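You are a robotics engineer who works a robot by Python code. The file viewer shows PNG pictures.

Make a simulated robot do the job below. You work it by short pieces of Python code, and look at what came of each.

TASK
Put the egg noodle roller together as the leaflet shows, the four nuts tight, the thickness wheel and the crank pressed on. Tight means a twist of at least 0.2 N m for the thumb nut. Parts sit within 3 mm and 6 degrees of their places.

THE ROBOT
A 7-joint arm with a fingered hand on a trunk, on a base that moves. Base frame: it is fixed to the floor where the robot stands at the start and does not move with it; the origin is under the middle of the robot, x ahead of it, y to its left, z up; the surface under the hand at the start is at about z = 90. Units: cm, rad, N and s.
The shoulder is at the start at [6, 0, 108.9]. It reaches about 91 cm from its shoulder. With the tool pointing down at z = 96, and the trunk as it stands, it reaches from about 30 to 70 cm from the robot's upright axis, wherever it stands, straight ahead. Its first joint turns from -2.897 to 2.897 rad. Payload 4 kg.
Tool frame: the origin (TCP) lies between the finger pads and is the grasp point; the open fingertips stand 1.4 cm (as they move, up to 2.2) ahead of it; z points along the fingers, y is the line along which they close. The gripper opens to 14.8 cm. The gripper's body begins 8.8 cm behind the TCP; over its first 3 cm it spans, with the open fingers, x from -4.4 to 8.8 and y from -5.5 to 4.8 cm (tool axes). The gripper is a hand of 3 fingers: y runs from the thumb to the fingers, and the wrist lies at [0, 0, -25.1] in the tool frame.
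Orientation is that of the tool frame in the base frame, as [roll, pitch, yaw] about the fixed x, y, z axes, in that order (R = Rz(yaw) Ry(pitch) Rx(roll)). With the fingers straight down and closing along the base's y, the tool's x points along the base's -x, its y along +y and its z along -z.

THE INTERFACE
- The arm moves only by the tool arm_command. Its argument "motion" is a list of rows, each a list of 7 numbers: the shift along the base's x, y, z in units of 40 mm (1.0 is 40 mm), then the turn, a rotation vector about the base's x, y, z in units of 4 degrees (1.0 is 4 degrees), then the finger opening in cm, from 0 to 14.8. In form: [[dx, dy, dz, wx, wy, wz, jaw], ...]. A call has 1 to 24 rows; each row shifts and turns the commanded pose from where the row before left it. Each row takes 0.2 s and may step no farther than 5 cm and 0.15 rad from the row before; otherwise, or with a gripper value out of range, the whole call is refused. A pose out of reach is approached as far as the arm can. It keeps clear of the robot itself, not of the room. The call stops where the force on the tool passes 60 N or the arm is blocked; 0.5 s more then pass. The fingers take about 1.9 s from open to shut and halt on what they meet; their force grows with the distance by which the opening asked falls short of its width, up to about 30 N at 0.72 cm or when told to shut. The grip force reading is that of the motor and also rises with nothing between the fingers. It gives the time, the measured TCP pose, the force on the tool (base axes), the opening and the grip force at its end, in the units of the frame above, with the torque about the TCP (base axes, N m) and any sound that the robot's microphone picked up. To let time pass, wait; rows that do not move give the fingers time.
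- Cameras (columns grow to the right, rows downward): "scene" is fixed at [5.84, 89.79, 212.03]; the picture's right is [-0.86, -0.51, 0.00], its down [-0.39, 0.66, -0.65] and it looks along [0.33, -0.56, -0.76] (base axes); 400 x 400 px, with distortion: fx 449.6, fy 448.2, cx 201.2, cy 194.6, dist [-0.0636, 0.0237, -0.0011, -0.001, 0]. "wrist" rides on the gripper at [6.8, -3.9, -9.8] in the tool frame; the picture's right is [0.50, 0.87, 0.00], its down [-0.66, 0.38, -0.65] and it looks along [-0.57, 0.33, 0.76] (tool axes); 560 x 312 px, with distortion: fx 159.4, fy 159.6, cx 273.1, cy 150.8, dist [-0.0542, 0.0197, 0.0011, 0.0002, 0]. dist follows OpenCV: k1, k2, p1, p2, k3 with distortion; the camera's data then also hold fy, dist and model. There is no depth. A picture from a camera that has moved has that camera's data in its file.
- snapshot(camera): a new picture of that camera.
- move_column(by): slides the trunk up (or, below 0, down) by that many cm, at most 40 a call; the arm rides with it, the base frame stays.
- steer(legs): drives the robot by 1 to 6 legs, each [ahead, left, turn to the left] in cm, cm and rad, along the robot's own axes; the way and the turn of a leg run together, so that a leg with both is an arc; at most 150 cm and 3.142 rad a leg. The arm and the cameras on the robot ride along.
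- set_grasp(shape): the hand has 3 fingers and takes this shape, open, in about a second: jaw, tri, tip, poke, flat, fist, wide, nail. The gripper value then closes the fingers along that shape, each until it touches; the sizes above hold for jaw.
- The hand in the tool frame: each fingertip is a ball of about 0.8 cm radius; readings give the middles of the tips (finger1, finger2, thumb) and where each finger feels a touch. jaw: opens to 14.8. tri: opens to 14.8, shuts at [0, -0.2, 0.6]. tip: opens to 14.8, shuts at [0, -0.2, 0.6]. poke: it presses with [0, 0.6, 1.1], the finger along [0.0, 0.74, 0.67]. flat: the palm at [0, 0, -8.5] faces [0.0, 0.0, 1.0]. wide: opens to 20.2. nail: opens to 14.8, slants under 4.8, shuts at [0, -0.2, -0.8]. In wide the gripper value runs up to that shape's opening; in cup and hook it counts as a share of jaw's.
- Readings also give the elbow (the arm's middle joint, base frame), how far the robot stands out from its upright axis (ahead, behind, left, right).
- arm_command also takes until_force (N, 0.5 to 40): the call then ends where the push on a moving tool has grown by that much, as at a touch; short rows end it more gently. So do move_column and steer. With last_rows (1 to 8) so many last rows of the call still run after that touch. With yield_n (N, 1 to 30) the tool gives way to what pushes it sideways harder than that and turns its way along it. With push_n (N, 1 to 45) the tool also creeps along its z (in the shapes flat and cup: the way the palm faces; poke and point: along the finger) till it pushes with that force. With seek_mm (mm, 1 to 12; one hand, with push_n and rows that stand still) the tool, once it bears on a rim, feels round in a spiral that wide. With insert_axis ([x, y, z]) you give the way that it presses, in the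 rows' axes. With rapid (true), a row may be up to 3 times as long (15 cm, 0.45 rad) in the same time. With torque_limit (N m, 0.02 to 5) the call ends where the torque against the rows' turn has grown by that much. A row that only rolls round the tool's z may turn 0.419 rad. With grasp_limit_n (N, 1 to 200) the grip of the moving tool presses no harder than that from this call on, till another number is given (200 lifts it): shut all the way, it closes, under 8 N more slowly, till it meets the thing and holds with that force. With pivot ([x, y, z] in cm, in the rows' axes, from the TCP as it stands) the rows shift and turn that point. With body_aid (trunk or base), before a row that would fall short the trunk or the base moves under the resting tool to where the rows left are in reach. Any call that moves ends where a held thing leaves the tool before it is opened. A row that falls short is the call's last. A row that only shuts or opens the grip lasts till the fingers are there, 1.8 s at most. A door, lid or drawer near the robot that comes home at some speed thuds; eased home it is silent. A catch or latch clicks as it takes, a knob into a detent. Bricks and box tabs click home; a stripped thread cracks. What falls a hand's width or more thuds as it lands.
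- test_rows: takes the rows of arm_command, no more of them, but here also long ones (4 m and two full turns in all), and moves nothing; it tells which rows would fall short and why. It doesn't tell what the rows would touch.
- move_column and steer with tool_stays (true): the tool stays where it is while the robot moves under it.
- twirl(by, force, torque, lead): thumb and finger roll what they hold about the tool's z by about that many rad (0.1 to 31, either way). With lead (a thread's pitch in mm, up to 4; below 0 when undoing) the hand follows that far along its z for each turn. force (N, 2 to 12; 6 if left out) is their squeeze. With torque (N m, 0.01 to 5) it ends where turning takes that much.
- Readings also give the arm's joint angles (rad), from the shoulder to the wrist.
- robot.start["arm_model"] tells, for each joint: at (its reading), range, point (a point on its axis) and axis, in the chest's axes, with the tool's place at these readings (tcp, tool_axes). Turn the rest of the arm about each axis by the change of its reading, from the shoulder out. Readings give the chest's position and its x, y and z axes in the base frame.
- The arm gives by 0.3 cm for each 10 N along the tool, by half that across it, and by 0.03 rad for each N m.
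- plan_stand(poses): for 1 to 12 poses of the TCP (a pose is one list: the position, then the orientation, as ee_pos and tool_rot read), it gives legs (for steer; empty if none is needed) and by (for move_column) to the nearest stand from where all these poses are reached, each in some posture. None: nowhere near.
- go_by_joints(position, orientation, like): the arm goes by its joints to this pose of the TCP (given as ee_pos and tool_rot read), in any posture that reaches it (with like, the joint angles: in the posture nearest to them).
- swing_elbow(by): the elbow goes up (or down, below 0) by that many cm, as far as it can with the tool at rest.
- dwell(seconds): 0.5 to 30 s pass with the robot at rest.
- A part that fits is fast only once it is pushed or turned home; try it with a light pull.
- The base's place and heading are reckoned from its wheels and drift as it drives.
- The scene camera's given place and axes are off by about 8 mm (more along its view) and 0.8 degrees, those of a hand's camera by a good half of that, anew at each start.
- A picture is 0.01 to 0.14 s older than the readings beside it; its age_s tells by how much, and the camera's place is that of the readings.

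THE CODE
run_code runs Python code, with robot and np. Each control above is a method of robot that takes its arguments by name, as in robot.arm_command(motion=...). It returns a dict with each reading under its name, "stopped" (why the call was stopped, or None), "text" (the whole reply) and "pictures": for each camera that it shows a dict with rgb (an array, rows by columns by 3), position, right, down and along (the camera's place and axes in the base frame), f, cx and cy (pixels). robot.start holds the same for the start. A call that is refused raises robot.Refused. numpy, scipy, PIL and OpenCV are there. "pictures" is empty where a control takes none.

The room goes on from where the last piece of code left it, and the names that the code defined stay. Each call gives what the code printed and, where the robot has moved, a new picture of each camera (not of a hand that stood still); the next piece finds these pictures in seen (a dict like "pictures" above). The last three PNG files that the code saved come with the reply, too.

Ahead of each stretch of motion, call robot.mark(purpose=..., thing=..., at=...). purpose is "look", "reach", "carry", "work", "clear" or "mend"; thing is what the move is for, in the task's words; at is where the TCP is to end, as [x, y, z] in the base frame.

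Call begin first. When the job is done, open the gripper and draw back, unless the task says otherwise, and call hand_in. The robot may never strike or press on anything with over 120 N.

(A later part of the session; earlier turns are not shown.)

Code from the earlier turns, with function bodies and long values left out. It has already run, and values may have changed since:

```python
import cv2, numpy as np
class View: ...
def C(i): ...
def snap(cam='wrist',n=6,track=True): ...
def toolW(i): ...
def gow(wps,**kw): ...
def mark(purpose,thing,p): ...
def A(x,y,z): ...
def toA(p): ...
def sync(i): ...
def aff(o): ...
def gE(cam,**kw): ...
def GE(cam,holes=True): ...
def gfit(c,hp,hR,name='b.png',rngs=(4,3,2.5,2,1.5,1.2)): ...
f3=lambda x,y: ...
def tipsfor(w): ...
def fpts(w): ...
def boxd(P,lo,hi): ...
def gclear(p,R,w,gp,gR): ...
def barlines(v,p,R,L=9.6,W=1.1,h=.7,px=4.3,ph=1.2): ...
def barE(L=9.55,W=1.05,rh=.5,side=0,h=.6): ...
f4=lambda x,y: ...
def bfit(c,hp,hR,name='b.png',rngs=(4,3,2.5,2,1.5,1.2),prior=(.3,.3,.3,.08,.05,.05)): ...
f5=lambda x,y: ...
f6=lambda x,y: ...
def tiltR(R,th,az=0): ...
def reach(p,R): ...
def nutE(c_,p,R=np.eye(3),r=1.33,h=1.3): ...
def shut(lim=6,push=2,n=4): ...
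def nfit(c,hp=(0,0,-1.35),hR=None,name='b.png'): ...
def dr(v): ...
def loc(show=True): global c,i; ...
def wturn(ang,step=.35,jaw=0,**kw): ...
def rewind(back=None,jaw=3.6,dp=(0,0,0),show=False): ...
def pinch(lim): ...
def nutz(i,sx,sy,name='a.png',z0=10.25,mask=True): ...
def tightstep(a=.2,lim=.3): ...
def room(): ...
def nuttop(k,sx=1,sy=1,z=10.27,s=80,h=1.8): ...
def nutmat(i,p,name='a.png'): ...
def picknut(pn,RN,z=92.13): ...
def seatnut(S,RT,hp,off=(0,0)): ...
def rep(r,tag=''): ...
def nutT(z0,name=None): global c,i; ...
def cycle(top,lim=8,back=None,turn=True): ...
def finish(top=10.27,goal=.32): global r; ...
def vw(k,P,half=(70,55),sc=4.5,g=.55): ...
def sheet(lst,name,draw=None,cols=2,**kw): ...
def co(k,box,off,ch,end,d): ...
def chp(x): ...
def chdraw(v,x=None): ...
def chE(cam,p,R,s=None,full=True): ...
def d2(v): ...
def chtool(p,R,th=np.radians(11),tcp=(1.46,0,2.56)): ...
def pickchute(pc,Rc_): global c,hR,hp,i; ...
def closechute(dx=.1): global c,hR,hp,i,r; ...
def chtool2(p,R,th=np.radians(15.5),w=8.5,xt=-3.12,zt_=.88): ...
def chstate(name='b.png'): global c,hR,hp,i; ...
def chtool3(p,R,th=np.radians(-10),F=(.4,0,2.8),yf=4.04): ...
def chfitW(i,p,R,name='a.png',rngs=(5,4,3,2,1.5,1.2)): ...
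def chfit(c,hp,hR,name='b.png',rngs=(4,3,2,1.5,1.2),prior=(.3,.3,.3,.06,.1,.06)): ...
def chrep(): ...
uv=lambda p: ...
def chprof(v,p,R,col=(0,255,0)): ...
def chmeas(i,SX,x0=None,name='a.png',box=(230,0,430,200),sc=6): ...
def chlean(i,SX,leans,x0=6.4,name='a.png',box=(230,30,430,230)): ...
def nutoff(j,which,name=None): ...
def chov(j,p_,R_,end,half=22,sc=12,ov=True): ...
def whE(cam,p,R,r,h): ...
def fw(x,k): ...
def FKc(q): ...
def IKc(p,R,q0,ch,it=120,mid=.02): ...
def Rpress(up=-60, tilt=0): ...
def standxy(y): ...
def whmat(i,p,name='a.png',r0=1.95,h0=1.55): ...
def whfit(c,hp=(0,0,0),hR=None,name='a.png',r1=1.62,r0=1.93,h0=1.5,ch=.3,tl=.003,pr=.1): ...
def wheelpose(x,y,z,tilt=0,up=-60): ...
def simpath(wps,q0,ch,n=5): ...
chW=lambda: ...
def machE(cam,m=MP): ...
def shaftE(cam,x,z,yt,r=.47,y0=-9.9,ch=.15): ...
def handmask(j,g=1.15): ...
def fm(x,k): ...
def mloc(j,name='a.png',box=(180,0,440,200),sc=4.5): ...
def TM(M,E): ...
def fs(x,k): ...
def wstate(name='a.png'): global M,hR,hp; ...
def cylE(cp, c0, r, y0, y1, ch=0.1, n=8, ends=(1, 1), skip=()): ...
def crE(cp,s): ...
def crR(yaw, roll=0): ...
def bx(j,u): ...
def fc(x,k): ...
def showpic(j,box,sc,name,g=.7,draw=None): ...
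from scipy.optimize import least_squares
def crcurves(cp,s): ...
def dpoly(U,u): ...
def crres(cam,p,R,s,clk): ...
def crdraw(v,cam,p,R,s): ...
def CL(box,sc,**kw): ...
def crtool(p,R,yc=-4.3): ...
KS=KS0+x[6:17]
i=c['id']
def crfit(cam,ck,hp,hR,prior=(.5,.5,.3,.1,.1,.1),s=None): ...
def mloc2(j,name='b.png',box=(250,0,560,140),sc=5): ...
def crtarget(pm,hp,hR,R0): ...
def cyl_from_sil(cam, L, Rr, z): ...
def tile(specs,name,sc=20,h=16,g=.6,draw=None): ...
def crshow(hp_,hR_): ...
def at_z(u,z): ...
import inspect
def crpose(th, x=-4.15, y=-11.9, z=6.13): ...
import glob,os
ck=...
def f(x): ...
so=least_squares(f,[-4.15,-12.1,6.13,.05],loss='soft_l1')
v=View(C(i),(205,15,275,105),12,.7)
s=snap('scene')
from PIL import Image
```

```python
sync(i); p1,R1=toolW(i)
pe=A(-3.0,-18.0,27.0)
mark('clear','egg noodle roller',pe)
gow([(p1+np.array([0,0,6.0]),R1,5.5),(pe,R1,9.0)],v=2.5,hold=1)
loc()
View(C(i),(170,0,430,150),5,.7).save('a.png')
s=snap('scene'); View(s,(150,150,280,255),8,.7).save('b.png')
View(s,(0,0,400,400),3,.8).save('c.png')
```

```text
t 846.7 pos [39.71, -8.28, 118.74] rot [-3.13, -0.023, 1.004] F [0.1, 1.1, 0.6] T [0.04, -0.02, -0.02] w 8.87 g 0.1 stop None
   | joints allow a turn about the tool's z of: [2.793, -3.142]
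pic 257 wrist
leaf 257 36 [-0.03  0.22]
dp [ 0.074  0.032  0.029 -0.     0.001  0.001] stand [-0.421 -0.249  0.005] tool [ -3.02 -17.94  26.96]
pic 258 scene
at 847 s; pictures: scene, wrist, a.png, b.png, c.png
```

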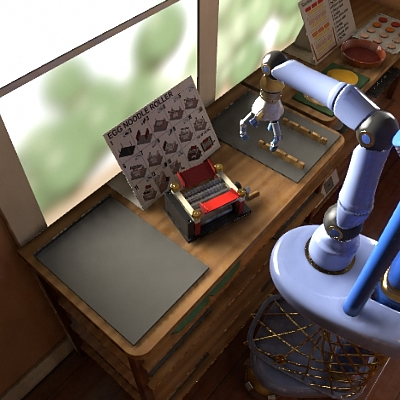

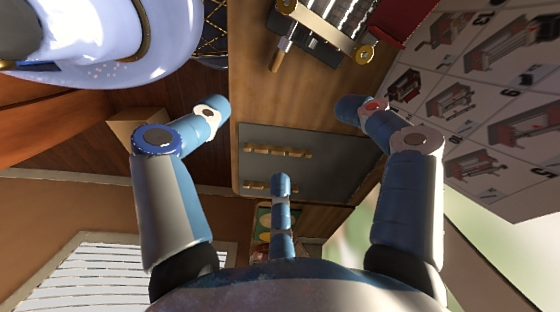

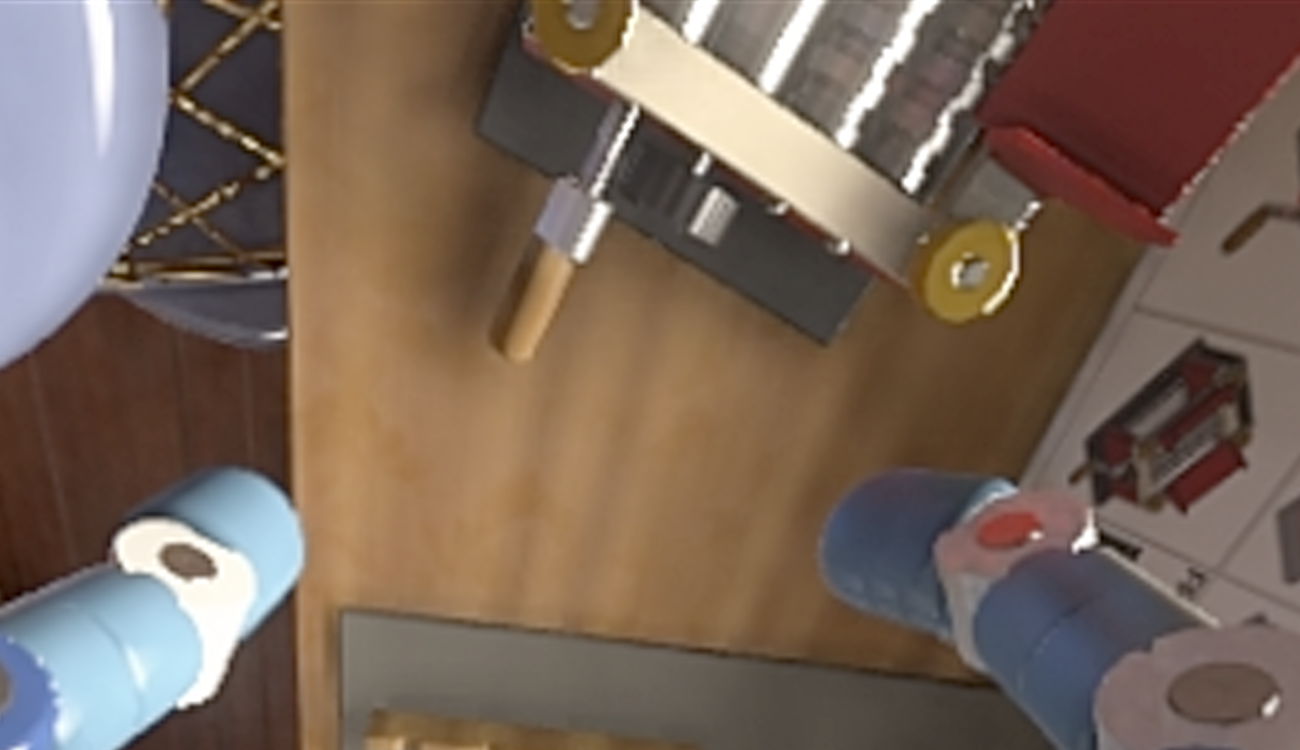

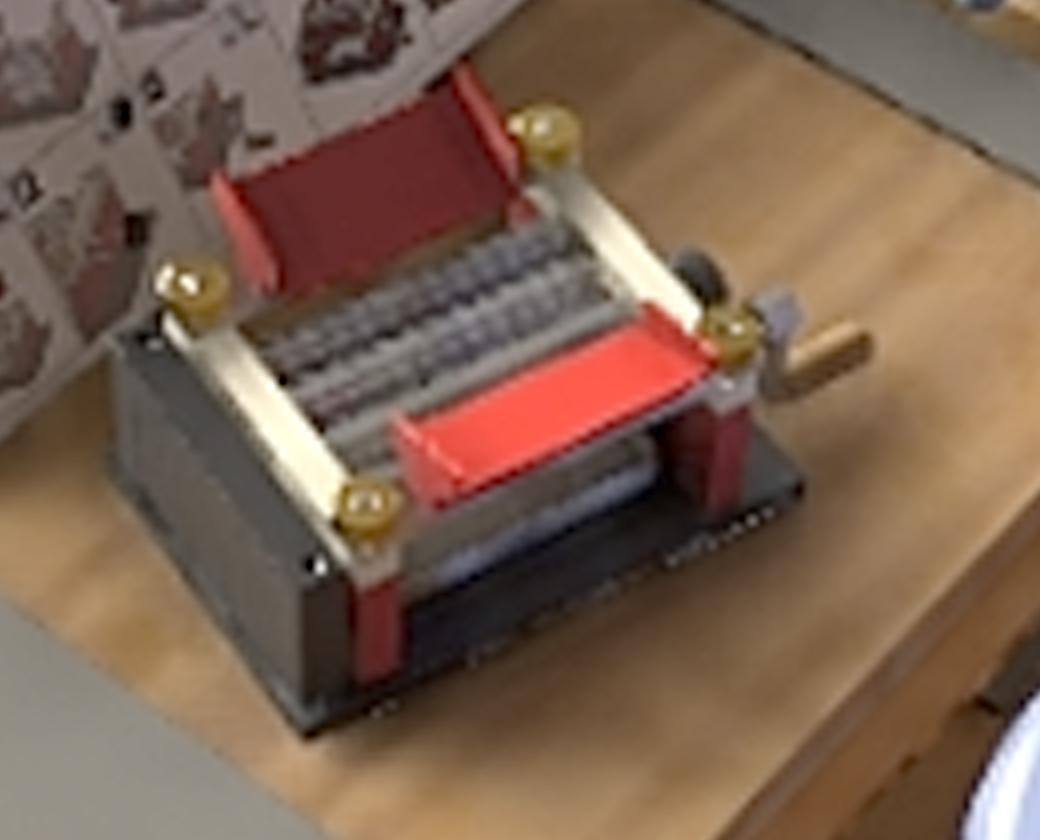

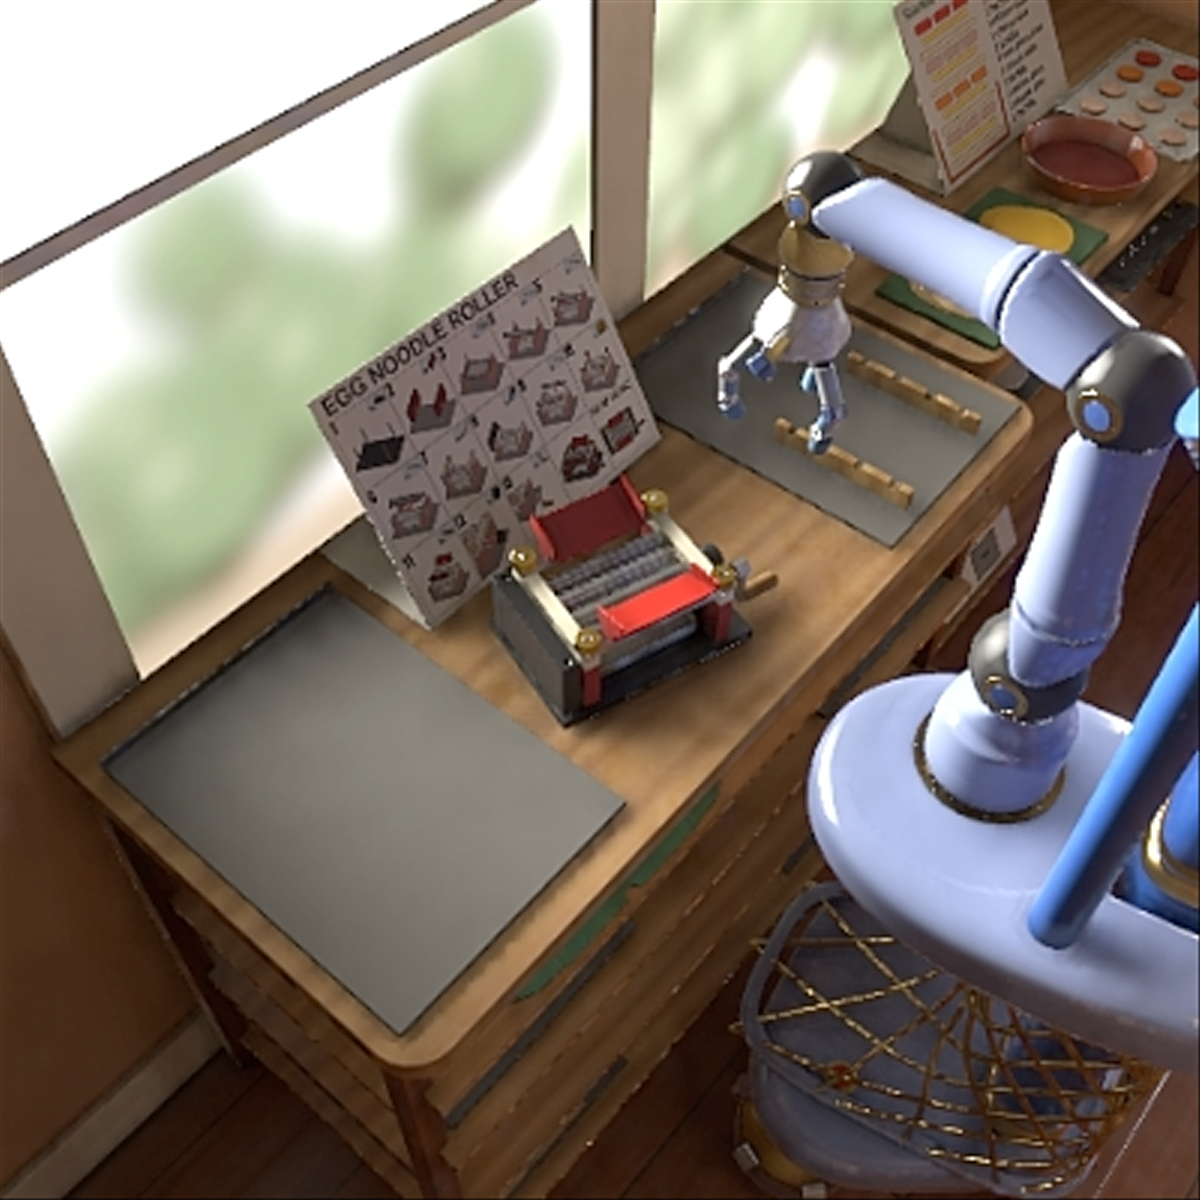

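Request:
hand_in()

```text
Handed in.
```

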